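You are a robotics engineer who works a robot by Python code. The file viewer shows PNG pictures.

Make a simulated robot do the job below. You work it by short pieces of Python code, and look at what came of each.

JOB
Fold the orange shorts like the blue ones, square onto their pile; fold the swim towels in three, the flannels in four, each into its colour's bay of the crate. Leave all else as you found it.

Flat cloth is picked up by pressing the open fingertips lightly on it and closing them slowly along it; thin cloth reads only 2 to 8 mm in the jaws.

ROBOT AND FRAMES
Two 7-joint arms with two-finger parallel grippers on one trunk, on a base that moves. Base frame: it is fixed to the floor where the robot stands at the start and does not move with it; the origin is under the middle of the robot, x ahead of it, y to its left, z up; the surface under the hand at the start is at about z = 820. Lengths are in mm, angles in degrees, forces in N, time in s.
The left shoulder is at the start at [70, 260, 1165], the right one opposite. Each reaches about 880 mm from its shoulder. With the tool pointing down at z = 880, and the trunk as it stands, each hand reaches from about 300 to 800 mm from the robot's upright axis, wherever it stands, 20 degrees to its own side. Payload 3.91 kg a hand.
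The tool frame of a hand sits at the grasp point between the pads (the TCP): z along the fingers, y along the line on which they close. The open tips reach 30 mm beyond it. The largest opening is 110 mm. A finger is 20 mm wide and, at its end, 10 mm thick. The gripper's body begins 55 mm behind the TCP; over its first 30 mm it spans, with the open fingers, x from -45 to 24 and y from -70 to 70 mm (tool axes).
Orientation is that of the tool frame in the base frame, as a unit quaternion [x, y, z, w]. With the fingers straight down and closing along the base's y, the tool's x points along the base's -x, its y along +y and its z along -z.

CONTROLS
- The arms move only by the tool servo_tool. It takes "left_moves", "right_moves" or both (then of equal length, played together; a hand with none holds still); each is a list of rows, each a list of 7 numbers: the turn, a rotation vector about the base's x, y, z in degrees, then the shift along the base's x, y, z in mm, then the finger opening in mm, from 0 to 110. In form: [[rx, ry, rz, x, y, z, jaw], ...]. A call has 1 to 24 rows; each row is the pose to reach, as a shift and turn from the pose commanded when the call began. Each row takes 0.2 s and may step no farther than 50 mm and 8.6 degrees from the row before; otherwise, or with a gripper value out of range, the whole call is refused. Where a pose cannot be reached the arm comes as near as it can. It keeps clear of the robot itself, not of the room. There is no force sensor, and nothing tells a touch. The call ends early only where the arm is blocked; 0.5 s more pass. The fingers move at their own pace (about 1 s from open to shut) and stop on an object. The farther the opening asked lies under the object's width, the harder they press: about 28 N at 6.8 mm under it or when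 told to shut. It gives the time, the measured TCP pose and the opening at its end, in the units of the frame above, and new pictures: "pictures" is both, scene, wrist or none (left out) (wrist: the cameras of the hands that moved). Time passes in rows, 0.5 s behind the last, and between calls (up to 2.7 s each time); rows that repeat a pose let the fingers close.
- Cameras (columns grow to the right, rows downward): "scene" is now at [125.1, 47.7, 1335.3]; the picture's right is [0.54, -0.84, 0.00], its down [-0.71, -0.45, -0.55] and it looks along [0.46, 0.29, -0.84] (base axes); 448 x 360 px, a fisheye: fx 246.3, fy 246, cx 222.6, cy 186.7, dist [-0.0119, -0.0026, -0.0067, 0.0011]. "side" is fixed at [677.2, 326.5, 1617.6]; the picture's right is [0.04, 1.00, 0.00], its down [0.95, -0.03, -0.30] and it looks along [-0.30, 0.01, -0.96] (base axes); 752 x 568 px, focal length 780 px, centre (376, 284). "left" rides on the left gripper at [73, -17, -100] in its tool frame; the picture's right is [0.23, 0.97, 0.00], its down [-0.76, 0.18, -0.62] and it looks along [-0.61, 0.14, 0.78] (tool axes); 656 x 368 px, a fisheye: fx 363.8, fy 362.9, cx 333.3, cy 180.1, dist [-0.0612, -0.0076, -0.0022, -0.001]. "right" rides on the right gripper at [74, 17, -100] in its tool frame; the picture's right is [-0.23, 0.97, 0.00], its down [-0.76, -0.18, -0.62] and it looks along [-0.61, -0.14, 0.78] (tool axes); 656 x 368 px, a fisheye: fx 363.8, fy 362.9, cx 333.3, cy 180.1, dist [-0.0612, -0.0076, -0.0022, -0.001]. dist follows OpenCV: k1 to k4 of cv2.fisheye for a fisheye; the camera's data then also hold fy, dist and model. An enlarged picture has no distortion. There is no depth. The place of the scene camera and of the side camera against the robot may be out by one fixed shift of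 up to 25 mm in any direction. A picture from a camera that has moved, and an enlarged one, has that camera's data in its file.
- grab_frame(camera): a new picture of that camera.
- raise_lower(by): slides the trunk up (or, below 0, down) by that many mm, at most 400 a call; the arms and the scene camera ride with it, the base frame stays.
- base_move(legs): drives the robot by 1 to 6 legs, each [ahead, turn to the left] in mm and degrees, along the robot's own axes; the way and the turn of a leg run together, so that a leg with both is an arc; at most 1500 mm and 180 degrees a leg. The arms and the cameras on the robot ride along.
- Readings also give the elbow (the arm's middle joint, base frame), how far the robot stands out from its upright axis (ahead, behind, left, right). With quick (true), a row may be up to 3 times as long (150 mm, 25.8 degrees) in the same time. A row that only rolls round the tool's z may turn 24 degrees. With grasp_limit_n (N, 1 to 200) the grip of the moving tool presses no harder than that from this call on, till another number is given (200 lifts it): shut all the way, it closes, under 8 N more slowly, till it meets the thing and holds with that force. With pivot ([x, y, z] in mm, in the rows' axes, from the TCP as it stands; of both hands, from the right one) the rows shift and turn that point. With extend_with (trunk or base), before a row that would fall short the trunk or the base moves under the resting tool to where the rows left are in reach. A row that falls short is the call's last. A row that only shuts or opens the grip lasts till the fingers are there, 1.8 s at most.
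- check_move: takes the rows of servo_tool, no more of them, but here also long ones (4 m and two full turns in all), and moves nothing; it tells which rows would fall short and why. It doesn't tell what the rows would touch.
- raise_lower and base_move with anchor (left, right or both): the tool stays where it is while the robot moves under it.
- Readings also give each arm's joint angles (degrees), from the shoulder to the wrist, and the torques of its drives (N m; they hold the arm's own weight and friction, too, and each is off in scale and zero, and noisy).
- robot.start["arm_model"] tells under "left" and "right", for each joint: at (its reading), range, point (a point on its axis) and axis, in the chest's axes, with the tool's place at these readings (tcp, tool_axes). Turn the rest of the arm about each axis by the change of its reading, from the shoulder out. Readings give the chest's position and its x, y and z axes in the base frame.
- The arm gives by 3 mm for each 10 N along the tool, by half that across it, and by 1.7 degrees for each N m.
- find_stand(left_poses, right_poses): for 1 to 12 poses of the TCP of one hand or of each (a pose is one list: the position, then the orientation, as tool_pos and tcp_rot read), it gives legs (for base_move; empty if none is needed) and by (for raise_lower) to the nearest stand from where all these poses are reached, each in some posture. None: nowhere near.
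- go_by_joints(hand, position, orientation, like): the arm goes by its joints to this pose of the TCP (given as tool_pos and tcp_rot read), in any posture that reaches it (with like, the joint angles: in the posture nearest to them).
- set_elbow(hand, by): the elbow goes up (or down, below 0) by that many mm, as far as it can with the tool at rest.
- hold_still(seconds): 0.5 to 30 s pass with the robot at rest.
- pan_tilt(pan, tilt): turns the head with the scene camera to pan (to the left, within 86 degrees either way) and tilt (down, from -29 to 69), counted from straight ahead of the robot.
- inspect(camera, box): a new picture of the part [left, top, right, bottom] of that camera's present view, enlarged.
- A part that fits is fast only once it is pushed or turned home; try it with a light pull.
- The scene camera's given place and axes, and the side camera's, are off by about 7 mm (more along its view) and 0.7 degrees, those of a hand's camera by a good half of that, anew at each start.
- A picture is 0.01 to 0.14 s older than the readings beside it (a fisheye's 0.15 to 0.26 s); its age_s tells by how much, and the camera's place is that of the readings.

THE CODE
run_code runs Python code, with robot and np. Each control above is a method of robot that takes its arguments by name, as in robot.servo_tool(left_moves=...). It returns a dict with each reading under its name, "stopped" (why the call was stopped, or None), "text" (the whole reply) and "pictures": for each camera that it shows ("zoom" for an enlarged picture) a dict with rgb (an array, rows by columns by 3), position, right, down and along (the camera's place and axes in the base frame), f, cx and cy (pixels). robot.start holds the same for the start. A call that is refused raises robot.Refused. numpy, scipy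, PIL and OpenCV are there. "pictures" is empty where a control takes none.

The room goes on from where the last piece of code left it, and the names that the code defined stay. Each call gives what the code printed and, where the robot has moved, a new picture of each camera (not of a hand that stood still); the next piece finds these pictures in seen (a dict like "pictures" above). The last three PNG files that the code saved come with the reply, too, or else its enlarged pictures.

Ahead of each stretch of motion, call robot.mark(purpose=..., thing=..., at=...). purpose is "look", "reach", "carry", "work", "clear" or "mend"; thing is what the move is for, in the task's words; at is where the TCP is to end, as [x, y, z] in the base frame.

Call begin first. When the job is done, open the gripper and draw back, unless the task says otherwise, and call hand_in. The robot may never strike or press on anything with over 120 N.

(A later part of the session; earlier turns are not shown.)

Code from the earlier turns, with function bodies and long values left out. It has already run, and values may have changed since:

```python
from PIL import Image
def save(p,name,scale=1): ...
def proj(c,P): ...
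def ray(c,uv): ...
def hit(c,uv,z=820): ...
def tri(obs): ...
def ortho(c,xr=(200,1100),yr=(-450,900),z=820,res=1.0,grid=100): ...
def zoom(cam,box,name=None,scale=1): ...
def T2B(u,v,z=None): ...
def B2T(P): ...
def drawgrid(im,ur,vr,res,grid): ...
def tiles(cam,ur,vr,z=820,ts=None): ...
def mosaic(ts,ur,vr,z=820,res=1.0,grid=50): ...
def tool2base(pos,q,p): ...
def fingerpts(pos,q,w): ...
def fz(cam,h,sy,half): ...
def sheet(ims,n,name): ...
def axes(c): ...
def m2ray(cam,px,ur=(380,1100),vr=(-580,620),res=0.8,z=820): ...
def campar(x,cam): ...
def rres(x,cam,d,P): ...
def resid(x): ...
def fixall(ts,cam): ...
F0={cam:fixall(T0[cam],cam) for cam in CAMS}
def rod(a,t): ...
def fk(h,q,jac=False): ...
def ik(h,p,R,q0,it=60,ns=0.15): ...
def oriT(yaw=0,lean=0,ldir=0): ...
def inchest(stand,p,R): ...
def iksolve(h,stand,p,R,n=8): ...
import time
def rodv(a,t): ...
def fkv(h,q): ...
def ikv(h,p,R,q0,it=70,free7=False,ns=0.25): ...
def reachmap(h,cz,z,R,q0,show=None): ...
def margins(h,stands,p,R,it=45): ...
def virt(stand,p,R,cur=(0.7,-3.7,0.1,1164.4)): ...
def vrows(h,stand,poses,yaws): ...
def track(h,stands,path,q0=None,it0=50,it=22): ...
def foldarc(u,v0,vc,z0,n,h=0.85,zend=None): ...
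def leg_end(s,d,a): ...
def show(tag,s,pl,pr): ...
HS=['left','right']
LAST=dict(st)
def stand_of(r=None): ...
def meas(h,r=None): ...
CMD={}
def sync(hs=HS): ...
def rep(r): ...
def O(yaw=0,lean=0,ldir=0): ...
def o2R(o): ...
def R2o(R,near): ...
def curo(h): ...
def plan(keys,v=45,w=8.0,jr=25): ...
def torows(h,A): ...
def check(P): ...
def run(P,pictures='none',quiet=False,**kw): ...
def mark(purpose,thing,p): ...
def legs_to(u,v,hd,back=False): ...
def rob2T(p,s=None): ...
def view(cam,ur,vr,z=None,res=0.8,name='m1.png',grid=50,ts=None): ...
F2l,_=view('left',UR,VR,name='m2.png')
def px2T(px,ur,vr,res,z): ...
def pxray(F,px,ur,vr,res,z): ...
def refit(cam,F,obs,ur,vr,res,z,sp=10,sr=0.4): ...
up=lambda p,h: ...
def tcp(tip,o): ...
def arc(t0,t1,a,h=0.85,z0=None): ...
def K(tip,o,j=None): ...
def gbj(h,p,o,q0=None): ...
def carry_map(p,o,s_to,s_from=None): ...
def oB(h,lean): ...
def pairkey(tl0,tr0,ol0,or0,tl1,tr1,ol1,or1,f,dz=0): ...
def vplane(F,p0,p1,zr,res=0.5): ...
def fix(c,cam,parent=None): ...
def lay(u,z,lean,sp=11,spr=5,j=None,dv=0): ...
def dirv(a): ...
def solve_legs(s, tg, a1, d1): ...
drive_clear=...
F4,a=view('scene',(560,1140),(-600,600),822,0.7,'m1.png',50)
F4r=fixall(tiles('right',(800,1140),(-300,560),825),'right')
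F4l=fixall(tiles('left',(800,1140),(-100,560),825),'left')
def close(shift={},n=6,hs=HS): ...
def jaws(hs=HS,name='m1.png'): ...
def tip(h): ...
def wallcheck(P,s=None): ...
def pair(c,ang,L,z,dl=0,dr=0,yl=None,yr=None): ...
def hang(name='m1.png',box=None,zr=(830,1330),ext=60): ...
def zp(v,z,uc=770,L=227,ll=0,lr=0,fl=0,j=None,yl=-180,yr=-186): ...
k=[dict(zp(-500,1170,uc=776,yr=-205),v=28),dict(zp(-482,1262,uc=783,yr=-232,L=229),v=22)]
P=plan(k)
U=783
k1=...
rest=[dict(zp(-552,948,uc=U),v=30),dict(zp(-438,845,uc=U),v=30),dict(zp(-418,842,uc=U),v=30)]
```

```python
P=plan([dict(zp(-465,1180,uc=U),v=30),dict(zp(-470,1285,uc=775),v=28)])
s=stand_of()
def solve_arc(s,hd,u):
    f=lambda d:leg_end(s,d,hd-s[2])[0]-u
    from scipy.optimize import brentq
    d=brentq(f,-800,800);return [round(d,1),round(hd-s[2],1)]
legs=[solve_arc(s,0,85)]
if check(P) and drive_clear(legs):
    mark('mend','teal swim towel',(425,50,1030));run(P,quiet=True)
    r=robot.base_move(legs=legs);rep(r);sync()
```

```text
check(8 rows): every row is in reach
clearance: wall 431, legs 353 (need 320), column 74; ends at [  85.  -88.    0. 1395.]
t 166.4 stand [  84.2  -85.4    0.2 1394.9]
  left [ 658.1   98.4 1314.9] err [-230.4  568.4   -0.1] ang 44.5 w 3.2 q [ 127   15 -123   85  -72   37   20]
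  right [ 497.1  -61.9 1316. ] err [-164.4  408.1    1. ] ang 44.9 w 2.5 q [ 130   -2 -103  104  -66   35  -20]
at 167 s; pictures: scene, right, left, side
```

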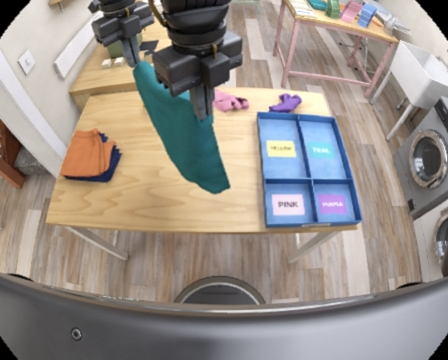

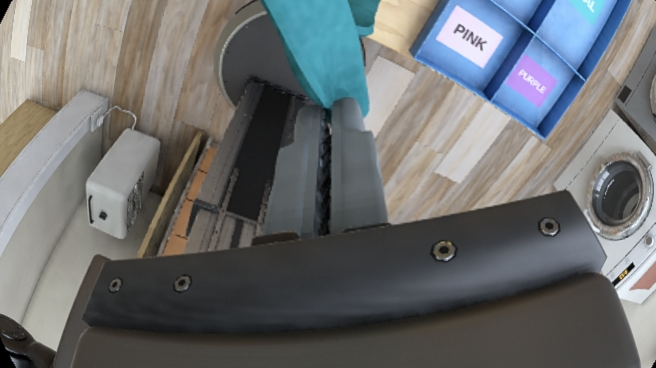

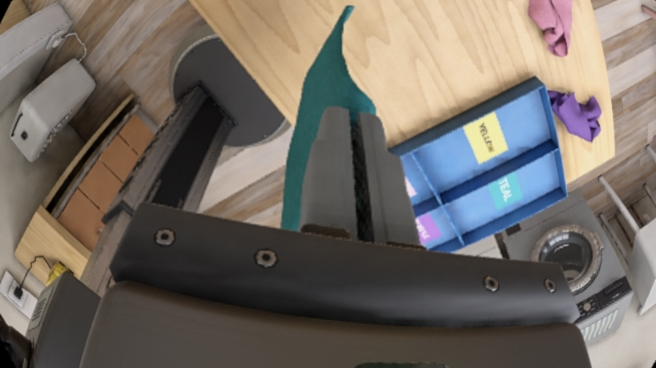

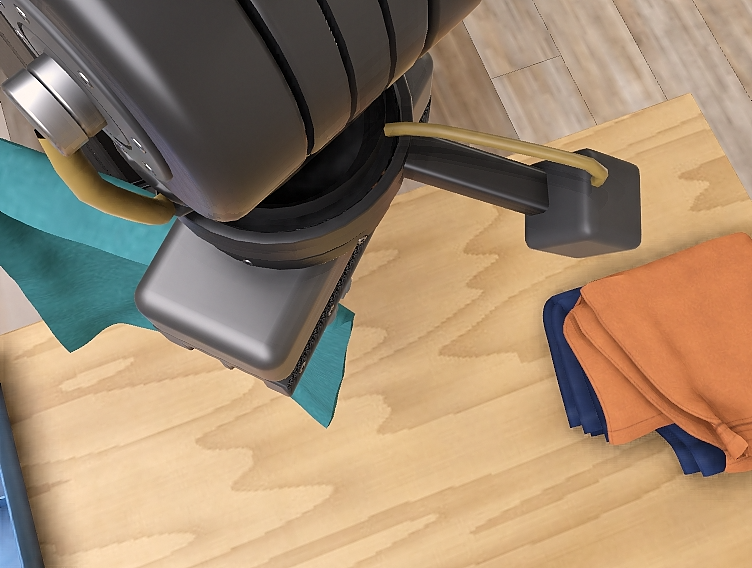

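```python
def fr(u,z,lean=0,vc=-33,L=228,j=None,yl=-90,yr=-96):
    return dict(left=K((u,vc+L/2,z),np.array([yl,lean,0.]),j),right=K((u,vc-L/2,z),np.array([yr,lean,0.]),j))
tl,tr=tip('left'),tip('right');ol,orr=curo('left'),curo('right')
e=fr(378,1245,-25);tl1=np.array([378,81,1245.]);tr1=np.array([378,-147,1245.])
keys=[dict(pairkey(tl,tr,ol,orr,tl1,tr1,e['left'][1],e['right'][1],f,dz),v=32) for f,dz in [(0.35,5),(0.7,8),(1,0)]]
keys+=[dict(fr(372,1120,-25),v=30),dict(fr(385,985,-20),v=32),dict(fr(440,925,-12),v=25),dict(fr(500,895,-5),v=22)]
P=plan(keys)
if check(P):
    mark('mend','teal swim towel',(850,81,865));r=run(P)
    if drive_clear([[190,0]]):
        r=robot.base_move(legs=[[190,0]]);rep(r);sync()
```

```text
check(23 rows): every row is in reach
t 175.3 stand [  84.2  -85.4    0.2 1394.3]
  left [503.4  80.9 923.3] err [ 0.7 -0.1 -1.6] ang 0.2 w 3.3 q [  81   19 -123  101  -57  -10   81]
  right [ 505.6 -146.1  923.1] err [ 2.9  0.9 -1.8] ang 0.6 w 2.5 q [  81    3 -124   93  -56   -5  -84]
clearance: wall 377, legs 481 (need 320), column 253; ends at [ 274.  -85.    0. 1394.]
t 177.4 stand [ 272.4  -84.6    0.3 1395.6]
  left [694.8  82.7 922.7] err [192.2   1.7  -2.2] ang 0.3 w 3.3 q [  81   19 -123  101  -57  -10   81]
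  right [ 697.6 -146.5  922.4] err [195.    0.5  -2.5] ang 0.8 w 2.5 q [  81    3 -124   93  -56   -5  -84]
at 178 s; pictures: scene, right, left, side
```

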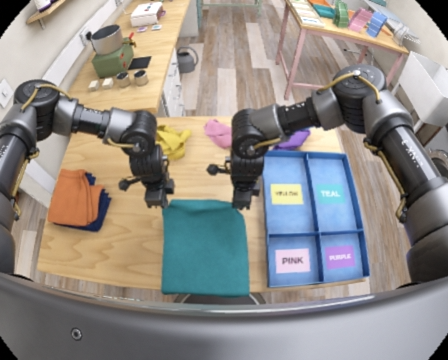

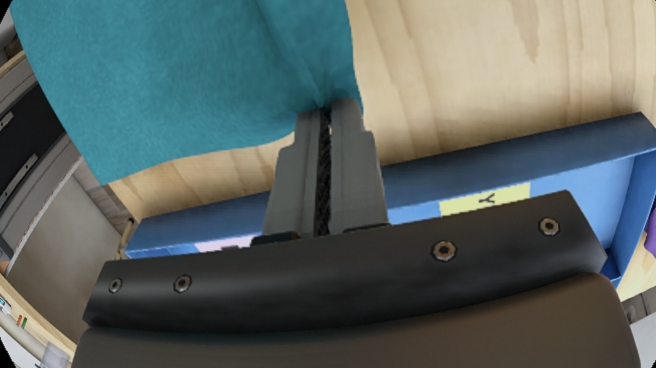

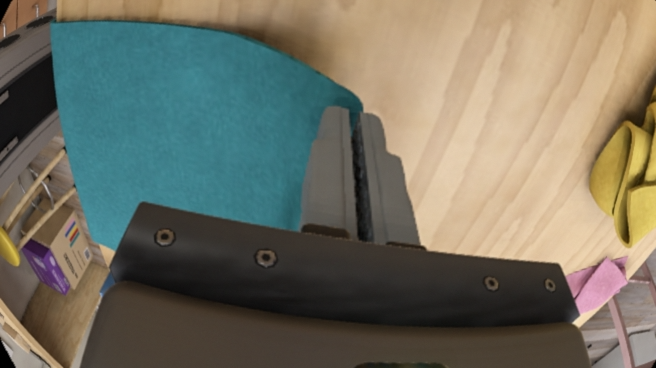

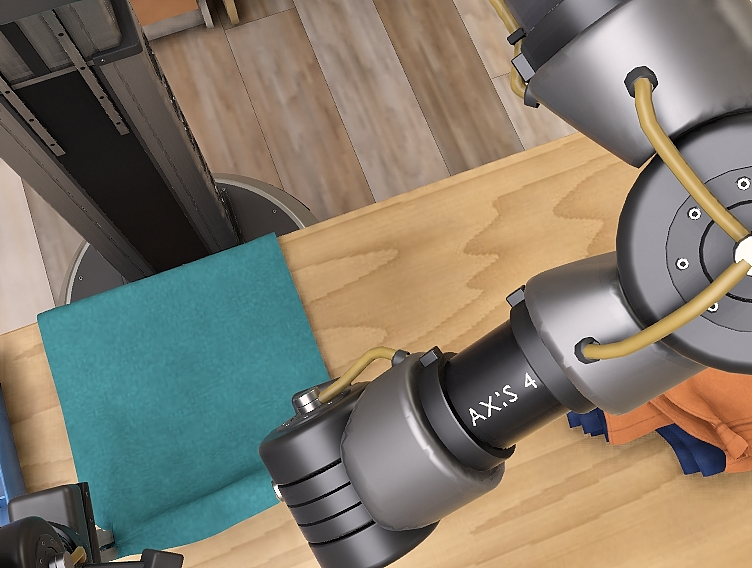

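```python
keys=[dict(fr(790,862,0),v=30),dict(fr(850,829,4),v=20),dict(fr(860,829,4,j=24),n=3),dict(fr(872,845,4,j=30),v=14),dict(fr(830,930,0,L=290,j=45),v=35),dict(fr(690,960,0,L=380,j=56,yr=-90),v=45)]
P=plan(keys)
if check(P):
    mark('clear','teal swim towel',P['left'][-1][:3]);r=run(P);sync()
    _,a=view('scene',(430,920),(-230,150),823,0.55,None,25);_,b=view('side',(430,920),(-230,150),823,0.55,None,25)
    sheet([a,b],2,'m1.png')
```

```text
check(18 rows): every row is in reach
t 183.8 stand [ 272.2  -84.6    0.3 1395.3]
  left [689.2 154.4 990.7] err [-0.8 -2.6  0.7] ang 0.1 w 56.1 q [  88   33 -120  117  -63  -16   80]
  right [ 686.6 -221.2  988.8] err [-3.4  1.8 -1.2] ang 0.5 w 55.8 q [  87   17 -118  114  -64  -14  -87]
at 184 s; pictures: scene, right, left, side, m1.png
```

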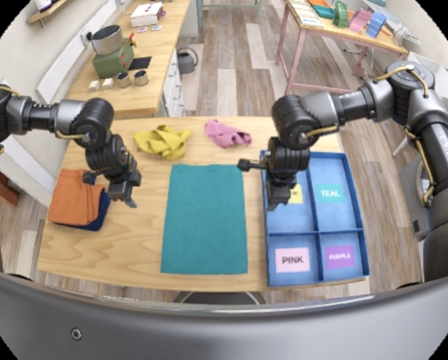

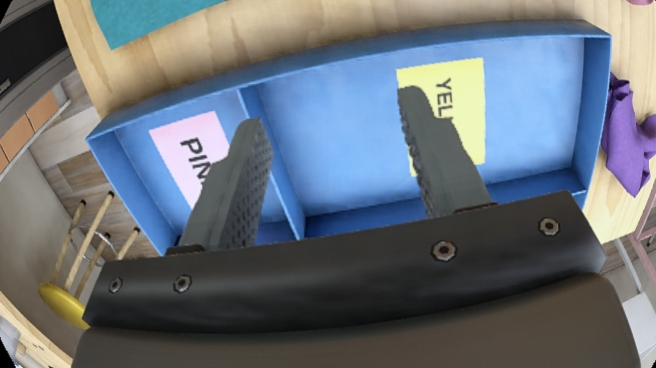

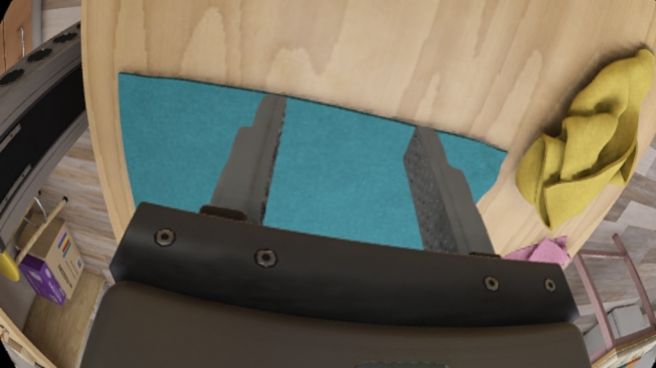

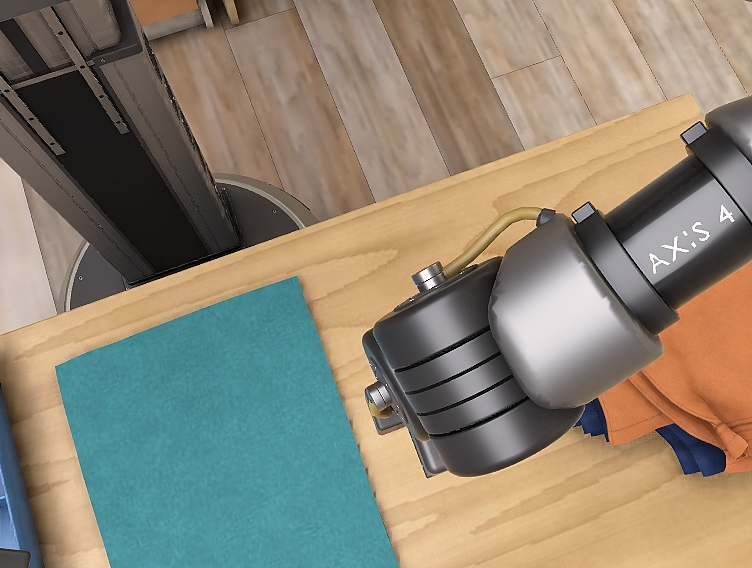

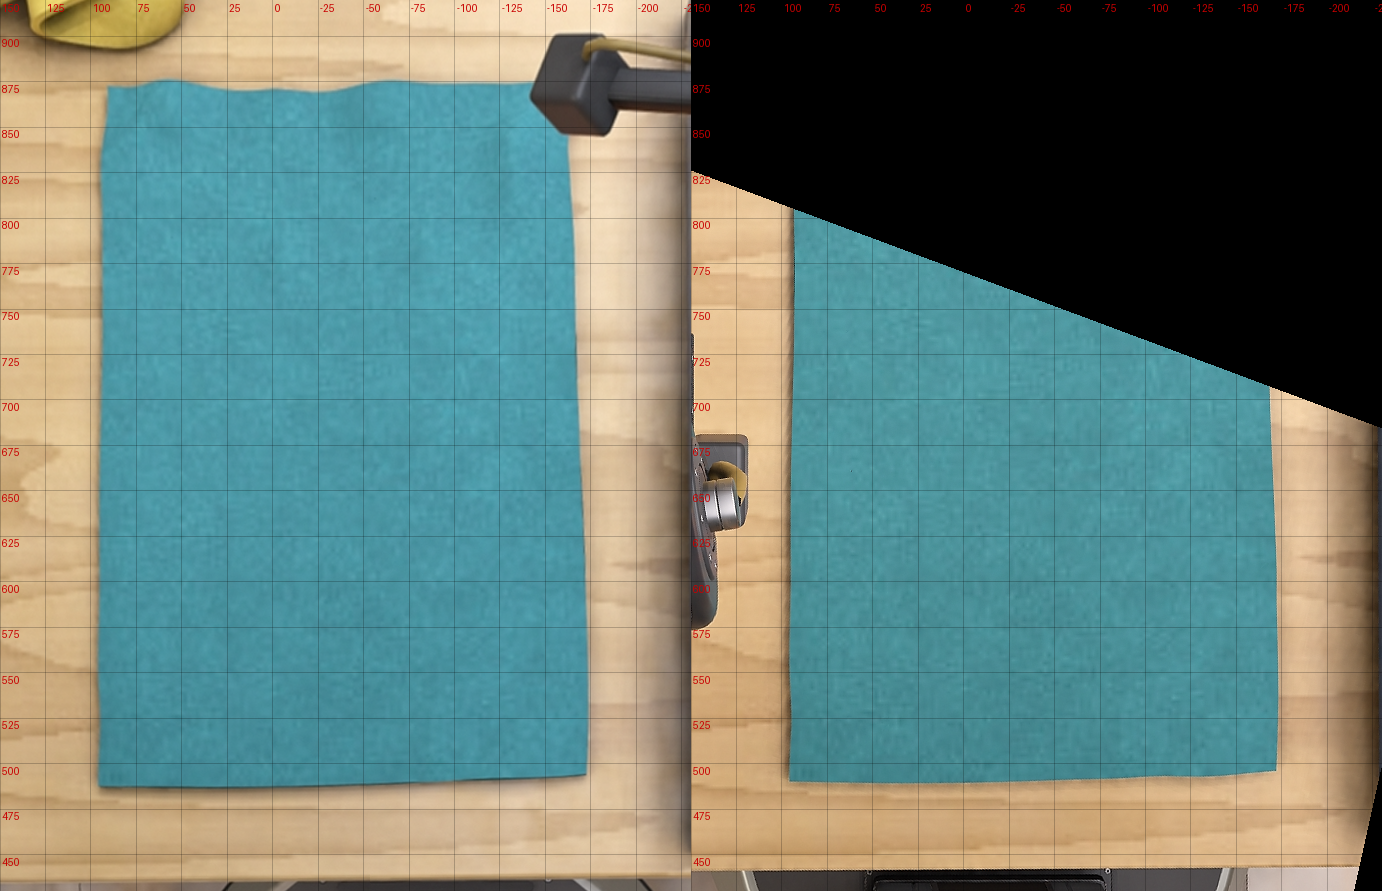

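```python
def ridge(pl,pr,ol,orr,w=60,thing='',via=None):
    keys=(via or [])+[dict(left=K(up(pl,40),ol,w),right=K(up(pr,40),orr,w),v=40),dict(left=K(up(pl,9),ol,w),right=K(up(pr,9),orr,w),v=20),dict(left=K(pl,ol,w),right=K(pr,orr,w),v=5)]
    P=plan(keys)
    if not check(P): raise RuntimeError('reach')
    mark('reach',thing,P['left'][-1][:3]);return run(P)
r=ridge(np.array([613,84,819.8]),np.array([618,-160,819.8]),O(-89),O(-89),60,'teal swim towel')
ez=[meas(h)[0][2]-CMD[h][0][2] for h in HS];print(ez)
if min(ez)>1.5:
    mark('work','teal swim towel',CMD['left'][0]);r=close({h:[0,0,float(np.clip(e-3.2,-1,2))+0.2] for h,e in zip(HS,ez)},n=8)
    _,a=view('scene',(430,920),(-230,150),823,0.75,None,25)
    sheet([a]+[Image.fromarray(zoom(h,[170,0,500,240])['rgb']) for h in HS],3,'m1.png')
```

```text
check(8 rows): every row is in reach
t 185.6 stand [ 272.2  -84.6    0.3 1396.4]
  left [609.8  86.2 852.7] err [-3.2  2.2  2.9] ang 0.2 w 59.8 q [  67   20 -123  107  -55  -32   84]
  right [ 616.9 -161.2  853.1] err [-1.1 -1.2  3.3] ang 0.1 w 58.9 q [  69    5 -125   99  -56  -26  -88]
[np.float64(2.900000000000091), np.float64(3.300000000000068)]
t 189.9 stand [ 272.3  -84.7    0.2 1396. ]
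  left [613.4  85.5 853.1] err [0.4 1.5 3.4] ang 0.5 w 11.0 q [  67   21 -123  107  -55  -32   83]
  right [ 617.7 -160.4  855. ] err [-0.3 -0.4  4.9] ang 0.5 w 7.5 q [  69    5 -125   99  -57  -26  -87]
at 190 s; pictures: scene, right, left, side, m1.png
```

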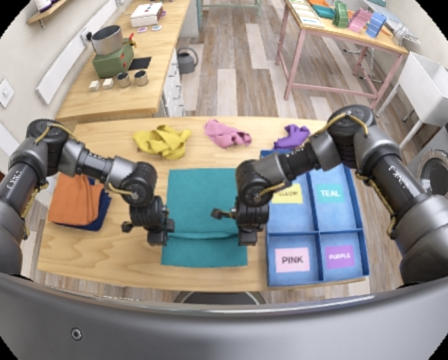

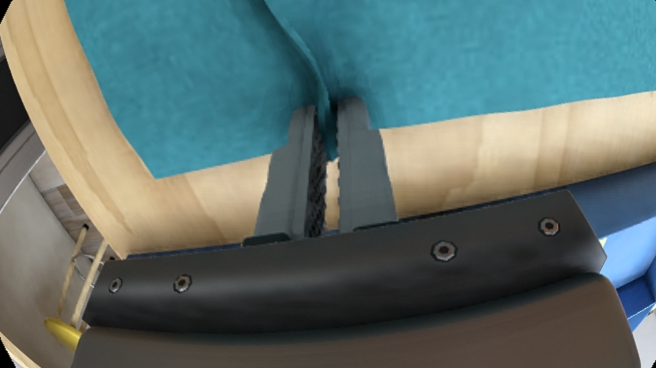

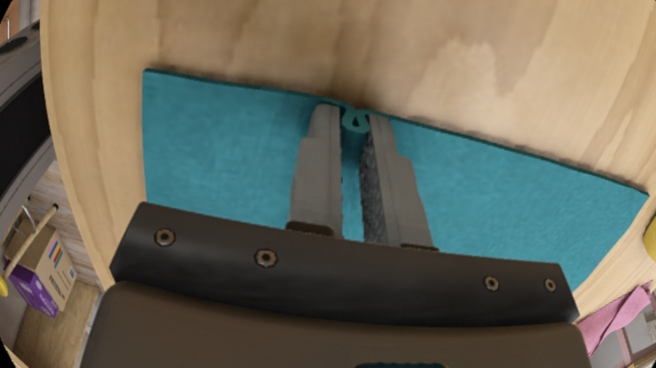

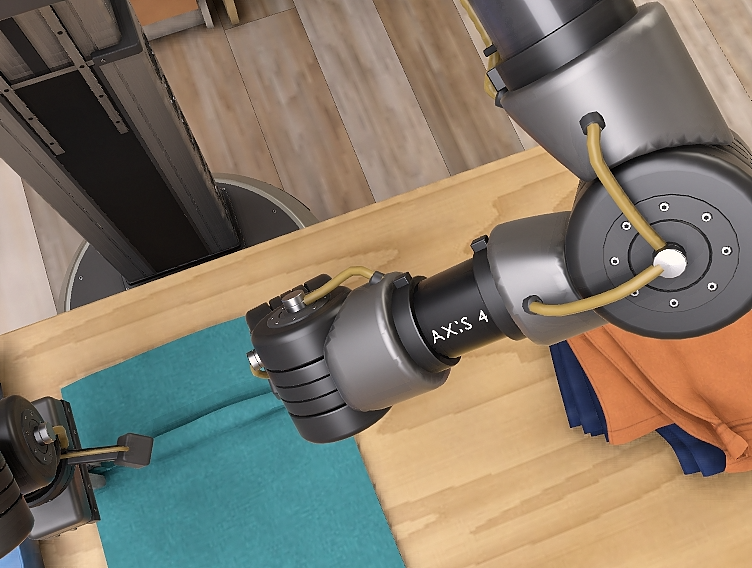

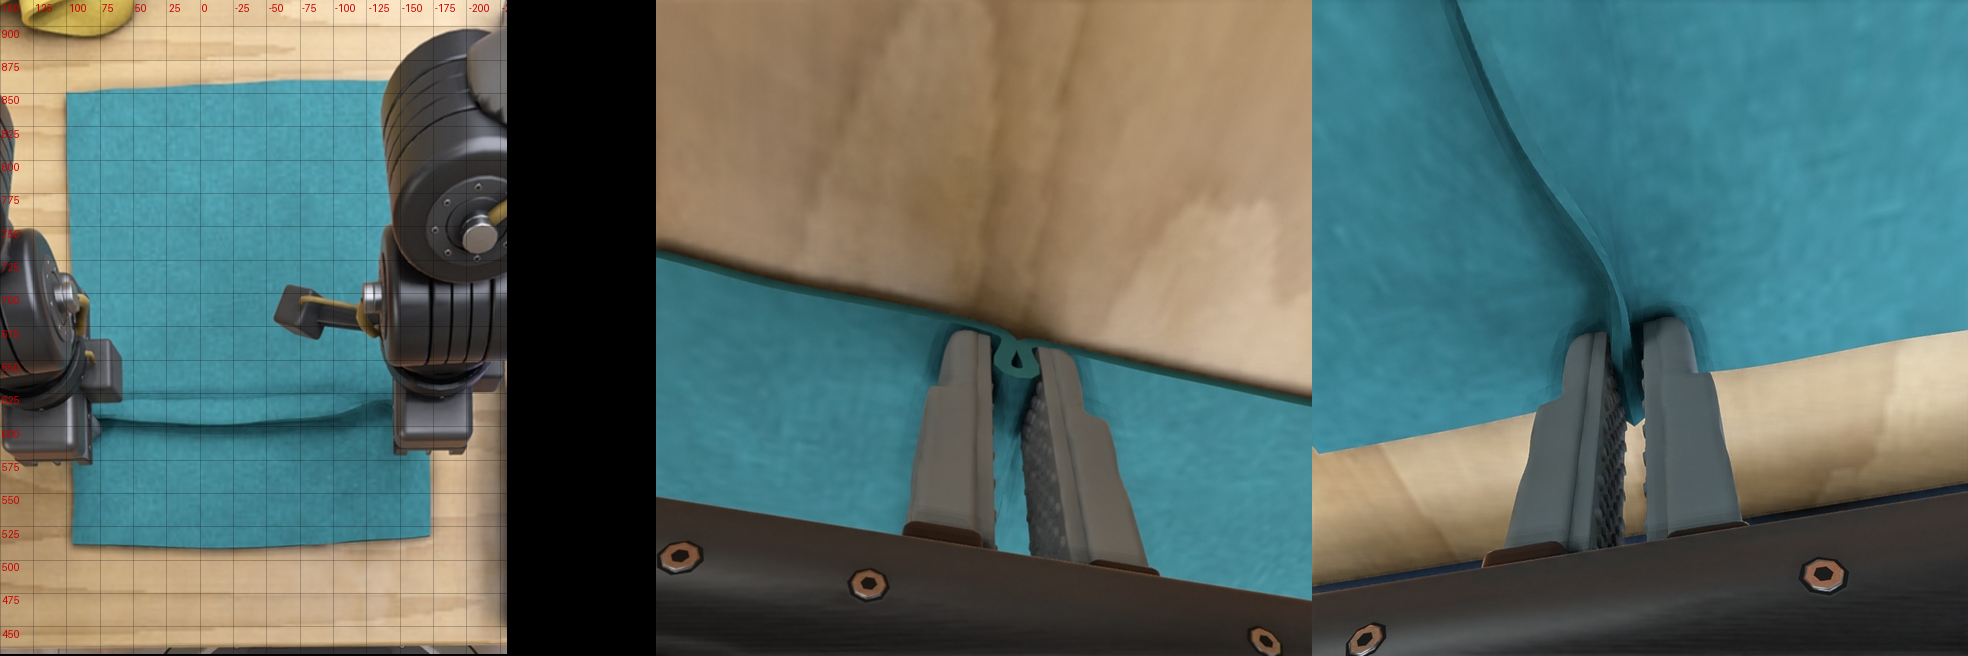

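```python
def lift_and_drive(tl1,tr1,ol1,or1,S,legs,thing,h1=150,look=True):
    aL=carry_map(tl1,ol1,S);aR=carry_map(tr1,or1,S)
    tl,tr=tip('left'),tip('right');ol,orr=curo('left'),curo('right')
    keys=[dict(left=K(up(tl,40),ol),right=K(up(tr,40),orr),v=18),dict(left=K(up(tl,h1),ol),right=K(up(tr,h1),orr),v=35)]
    dz=aL[0][2]-tl[2]-h1
    for f,g in [(0.2,0.45),(0.55,0.38),(1,0)]:
        keys.append(dict(pairkey(up(tl,h1),up(tr,h1),ol,orr,aL[0],aR[0],aL[1],aR[1],f,g*dz),v=32))
    P=plan(keys)
    if not(check(P) and drive_clear(legs)): raise RuntimeError('no')
    mark('carry',thing,tcp(tl1,ol1));run(P)
    if min(LAST[h+'_width'] for h in HS)<1.2: raise RuntimeError('lost')
    r=robot.base_move(legs=legs);rep(r);sync()
def turn_arc(tg):
    s=stand_of();d=np.array(tg[:2])-s[:2];ch=np.degrees(np.arctan2(d[1],d[0]));a1=2*ch-tg[2];a=tg[2]-a1
    return [[0,round(a1-s[2],1)],[round(np.linalg.norm(d)/np.sinc(np.radians(a)/2/np.pi),1),round(a,1)]]
SC=(350,-196,-43,1395);legs=turn_arc(SC);print(legs)
LW=np.linalg.norm(tip('left')-tip('right'))+1;print(LW)
lift_and_drive(np.array([767+LW/2,-450,1135]),np.array([767-LW/2,-450,1135]),O(-180),O(-180),SC,legs,'teal swim towel')
hang(zr=(830,1180))
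```

```text
[[0, np.float64(-67.4)], [np.float64(136.8), np.float64(24.2)]]
245.05155193114425
check(16 rows): every row is in reach
clearance: wall 373, legs 351 (need 320), column 76; ends at [ 350. -196.  -43. 1396.]
t 193.7 stand [ 272.3  -84.7    0.3 1394.3]
  left [ 838.6  103.2 1166.3] err [-0.8  3.7  1.3] ang 0.4 w 9.2 q [ 110   20 -119   92  -68   18   24]
  right [ 660.7  -69.9 1168. ] err [-0.1 -1.6  3. ] ang 0.3 w 4.7 q [ 108   -3 -103  113  -71   11  -17]
t 198.6 stand [ 352.1 -191.8  -42.6 1394.7]
  left [ 887.4 -442.6 1165.9] err [  48.  -542.1    0.9] ang 43.0 w 5.2 q [ 110   19 -118   92  -68   18   24]
  right [ 641.5 -447.8 1167.5] err [ -19.3 -379.5    2.5] ang 43.0 w 4.7 q [ 108   -3 -103  113  -71   11  -17]
tips [ 887.6 -442.6 1135.9] [ 641.6 -447.8 1137.5] apart 246.0
at 200 s; pictures: scene, right, left, side, m1.png
```

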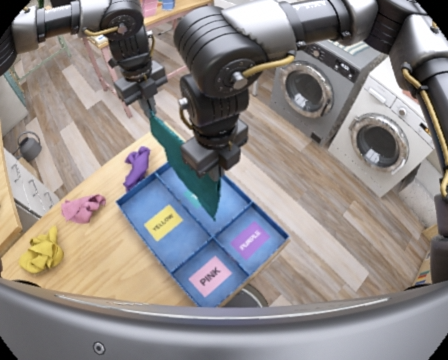

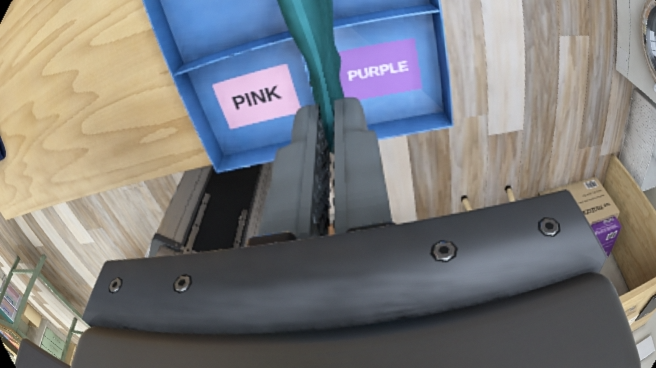

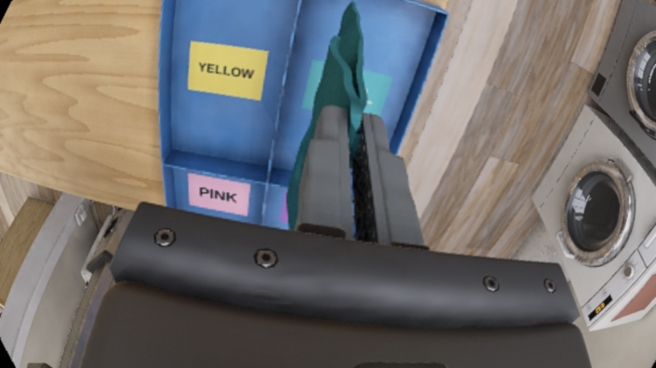

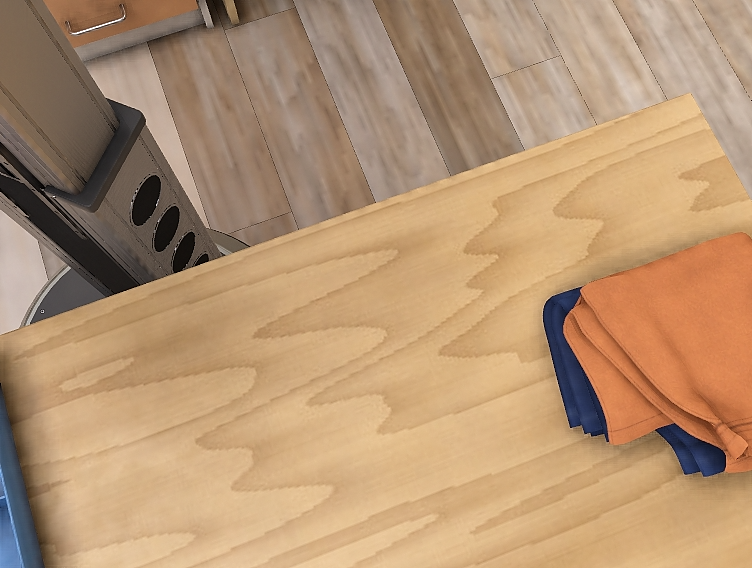

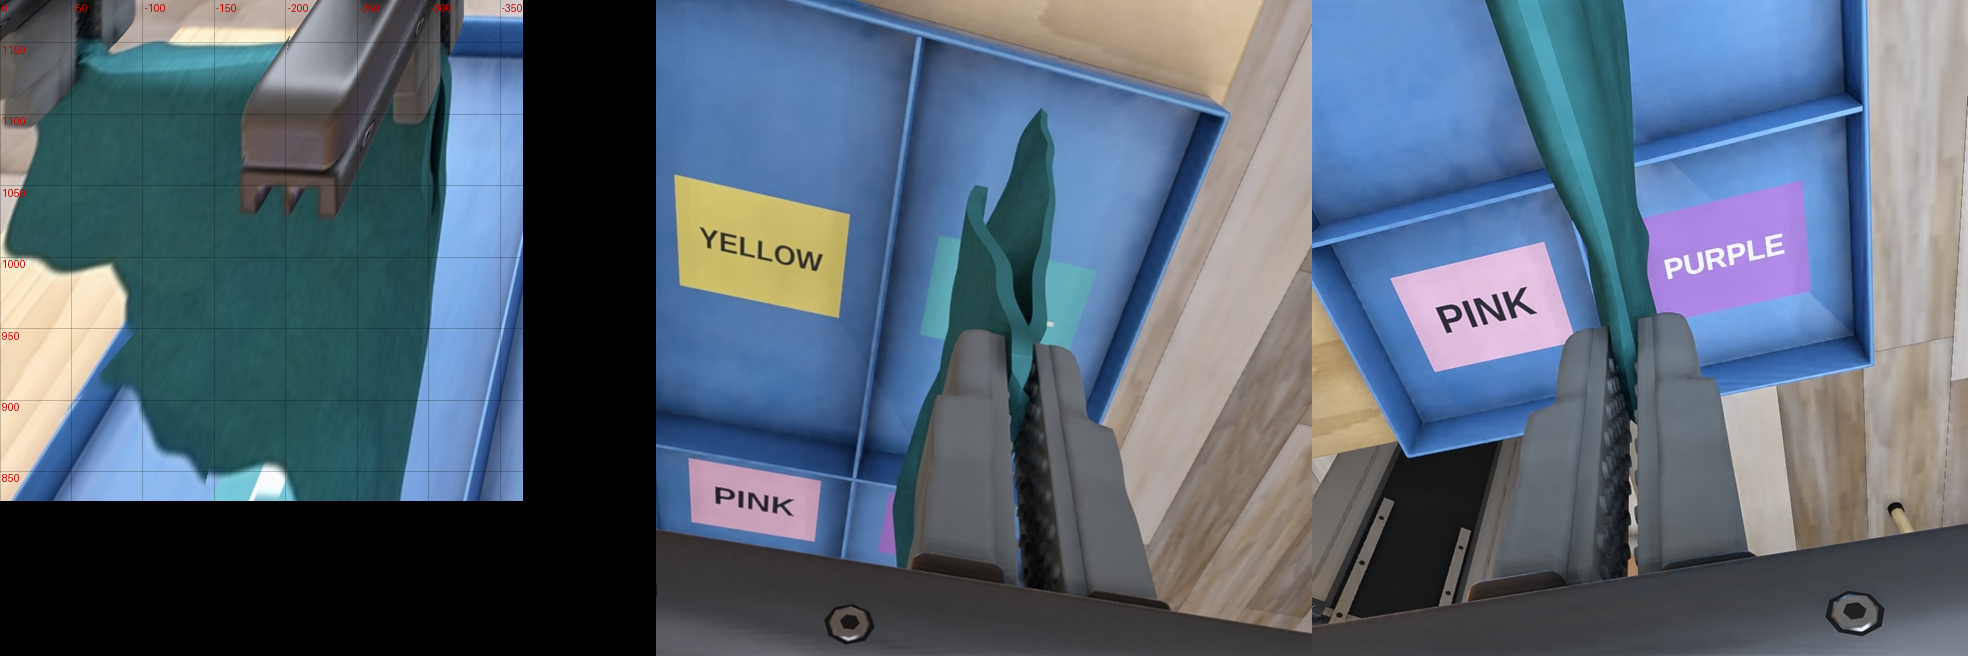

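```python
def bp(v,z,uc=767,L=245,**k): return zp(v,z,uc=uc,L=L,yr=-180,**k)
k1=[dict(bp(-432,1090),v=18),dict(bp(-412,1064),v=12),dict(bp(-432,1042),v=14),dict(bp(-548,930),v=22)]
rest=[dict(bp(-440,838,fl=6),v=25),dict(bp(-412,838,fl=6),v=25)]
if check(plan(k1+rest)):
    mark('work','teal swim towel',(889,-440,868));r=run(plan(k1))
    _,a=view('scene',(590,950),(-600,-360),824,0.5,None,25)
    _,b=view('left',(590,950),(-600,-360),824,0.5,None,25)
    sheet([a,b,Image.fromarray(zoom('left',[150,0,480,240])['rgb'])],3,'m1.png')
```

```text
check(22 rows): every row is in reach
t 205.8 stand [ 352.  -191.7  -42.6 1394.5]
  left [ 892.8 -548.2  959. ] err [ 3.3 -0.2 -1. ] ang 0.3 w 5.2 q [  83   -5 -130   41  -56   23    8]
  right [ 648.5 -547.2  958.7] err [ 4.   0.8 -1.3] ang 0.2 w 4.7 q [  88    2 -125   94  -56   -5  -42]
at 206 s; pictures: scene, right, left, side, m1.png
```

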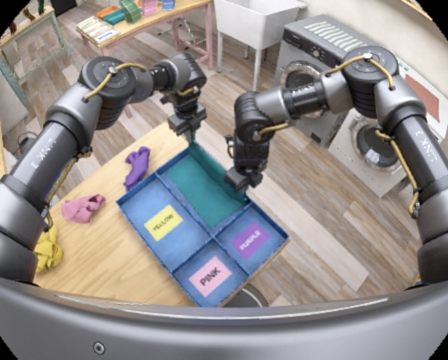

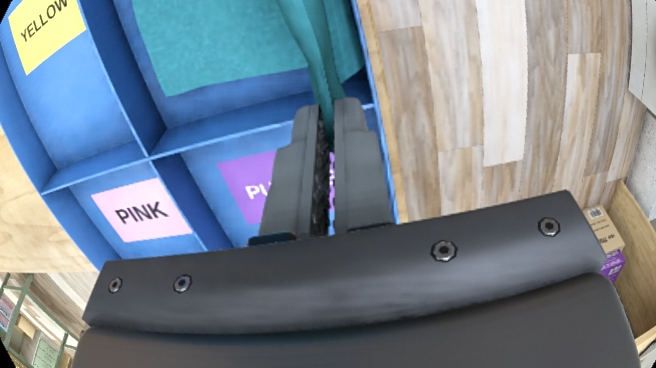

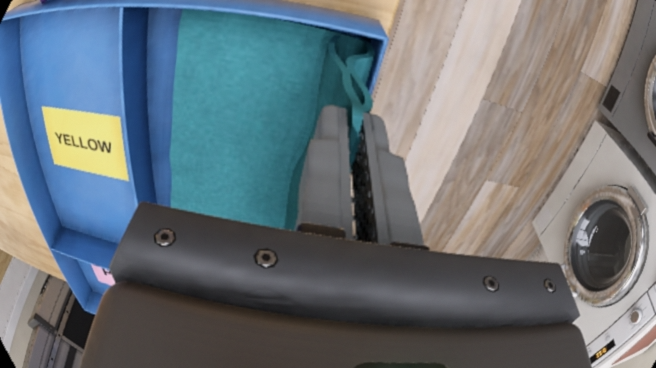

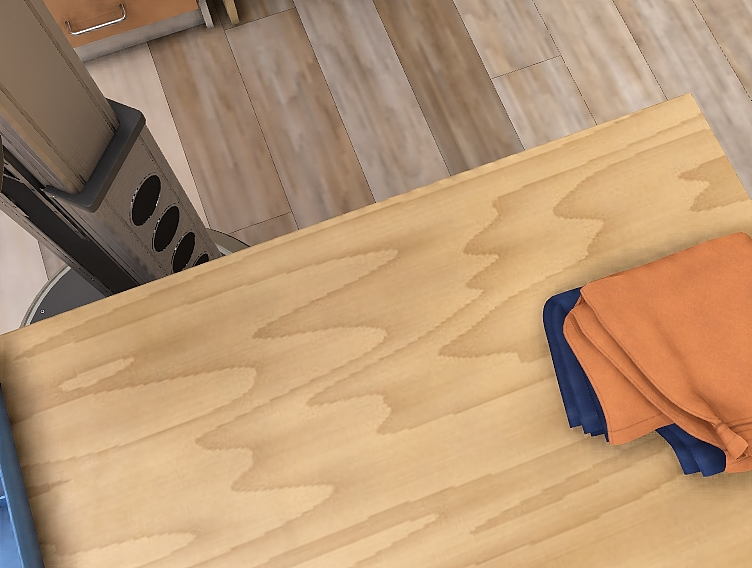

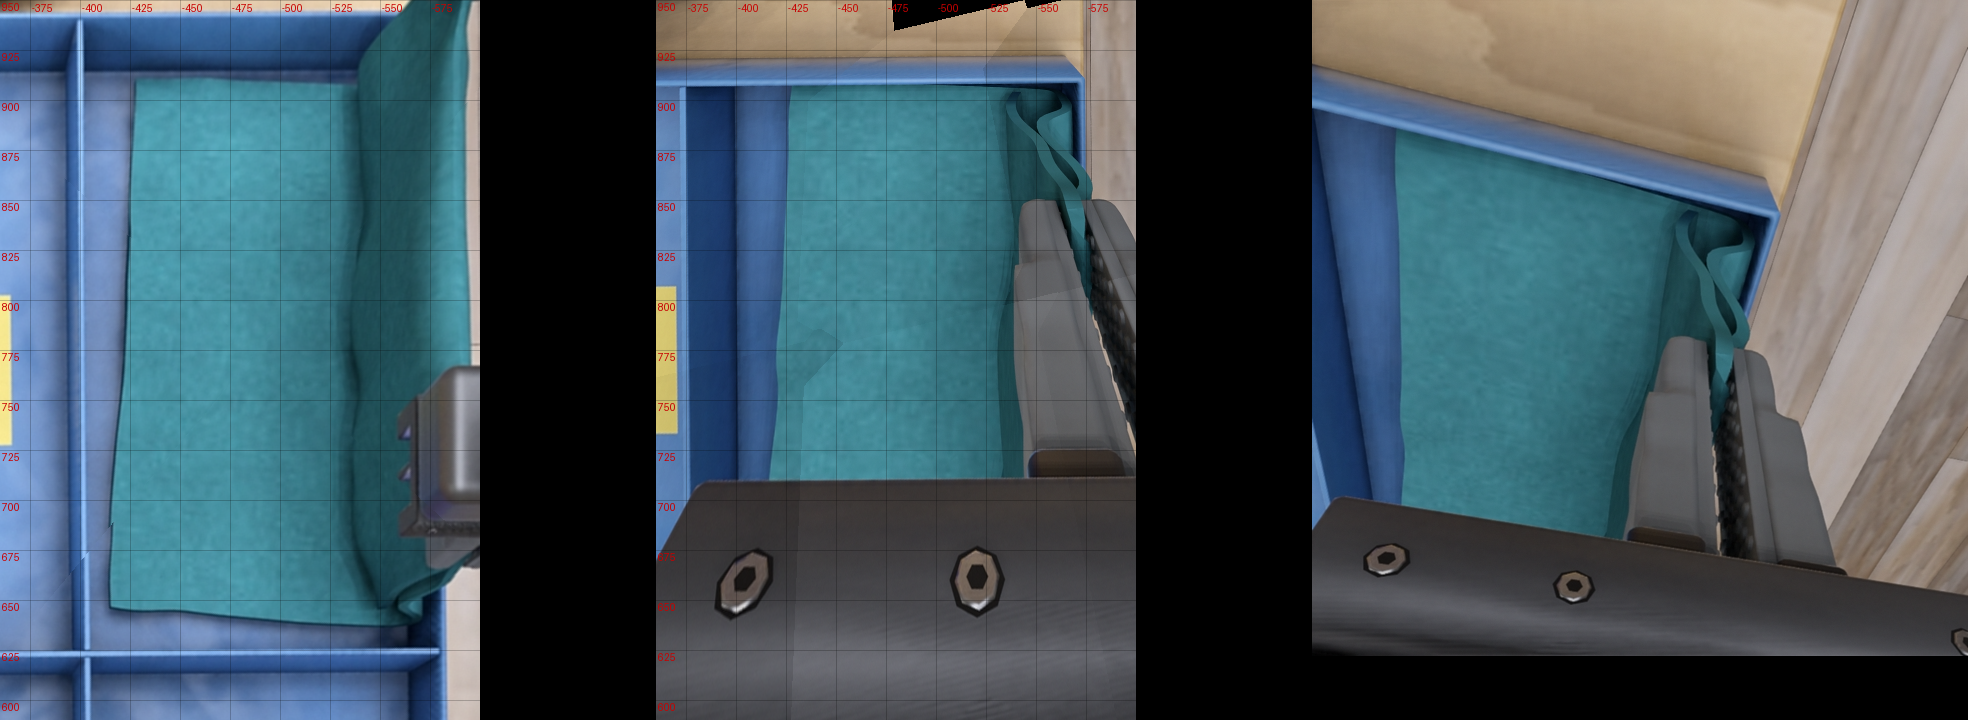

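```python
def bq(v,z,j=None,sk=3):
    k=bp(v,z,uc=766,j=j);k['left'][0][1]-=sk;k['right'][0][1]+=sk;return k
k2=[dict(bq(-533,925),v=16),dict(bq(-490,883),v=22),dict(bq(-444,839),v=18),dict(bq(-439,839,j=16),n=3),dict(bq(-428,843,j=16),v=7),dict(bq(-428,885,j=16),v=22),dict(bq(-420,990,j=36),v=45)]
P=plan(k2)
if check(P):
    r=run(P);sync()
    _,a=view('scene',(590,950),(-600,-360),832,0.5,None,25)
    _,b=view('left',(590,950),(-600,-360),832,0.5,None,25)
    sheet([a,b,Image.fromarray(zoom('right',[250,0,580,200])['rgb'])],3,'m1.png')
```

```text
check(17 rows): every row is in reach
t 211.1 stand [ 352.1 -191.8  -42.6 1395.4]
  left [ 890.3 -423.  1019.6] err [ 1.8 -0.  -0.4] ang 0.5 w 35.5 q [  93   20 -120   88  -61    4   20]
  right [ 646.5 -417.3 1019.6] err [ 3.  -0.3 -0.4] ang 0.0 w 35.4 q [  88   -9 -112  103  -70   -7  -21]
at 211 s; pictures: scene, right, left, side, m1.png
```

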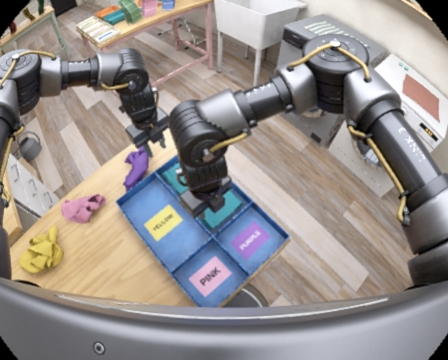

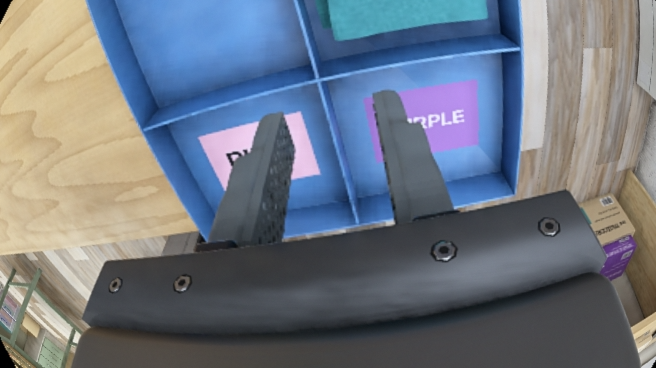

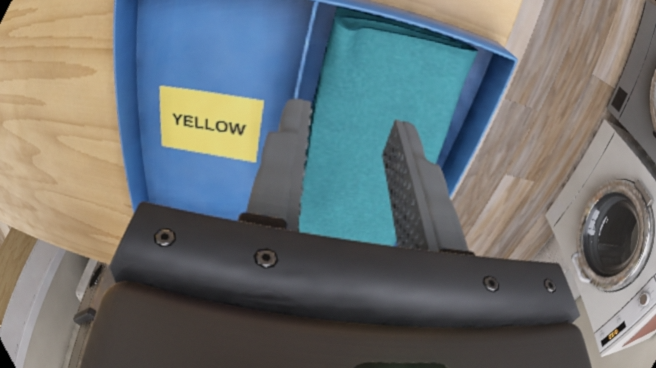

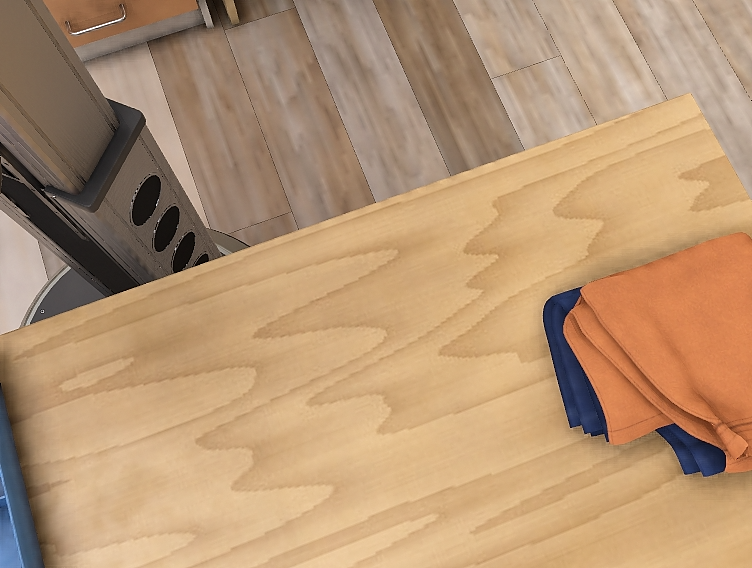

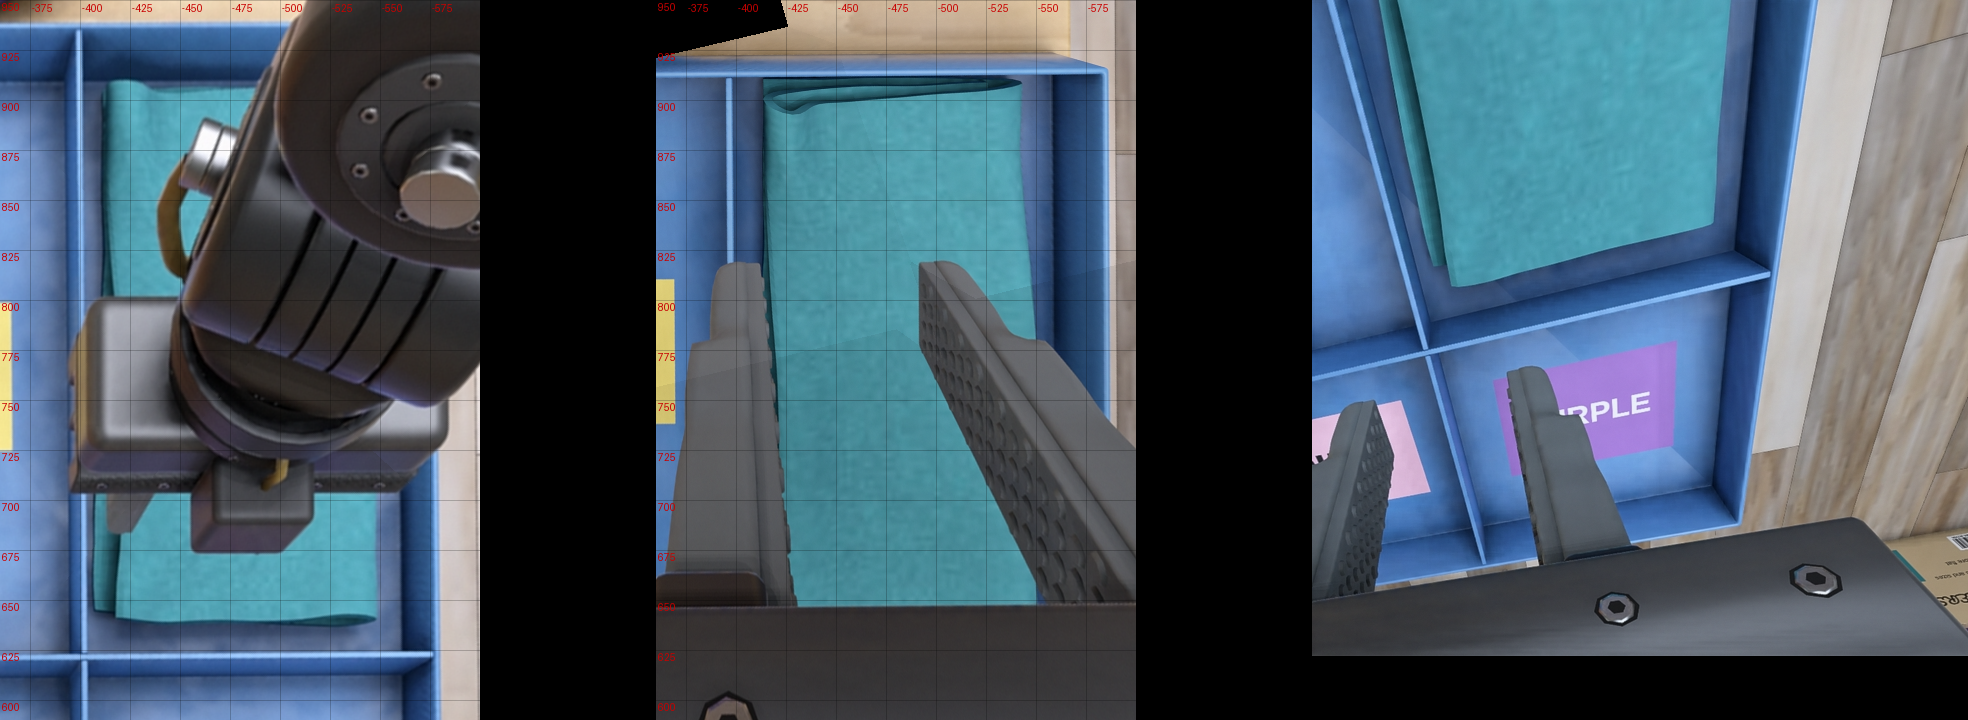

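```python
yu=(860,1110);yv=(0,300)
F6=fixall(tiles('scene',yu,yv,840,60),'scene')
sheet([mosaic(F,yu,yv,840,0.45,25) for F in (F4,F6,F4r,F4l,F2l,F0['scene'])],3,'m1.png')
```

```text
at 211 s; pictures: none, as the robot has not moved
```

```python
sheet([mosaic(F,yu,yv,840,0.45,25) for F in (F4,F6,F4r)],3,'y1.png')
sheet([mosaic(F,yu,yv,840,0.45,25) for F in (F4l,F2l,F0['scene'])],3,'y2.png')
```

```text
at 211 s; pictures: none, as the robot has not moved
```

```python
import os,glob
print(os.getcwd());print([(f,os.path.getsize(f),round(time.time()-os.path.getmtime(f))) for f in ['m1.png','y1.png','y2.png']], Image.open('y1.png').size)
```

```text
/workdir/runs/start0
[('m1.png', 2051210, 29), ('y1.png', 1072886, 14), ('y2.png', 978367, 11)] (2001, 556)
at 211 s; pictures: none, as the robot has not moved
```

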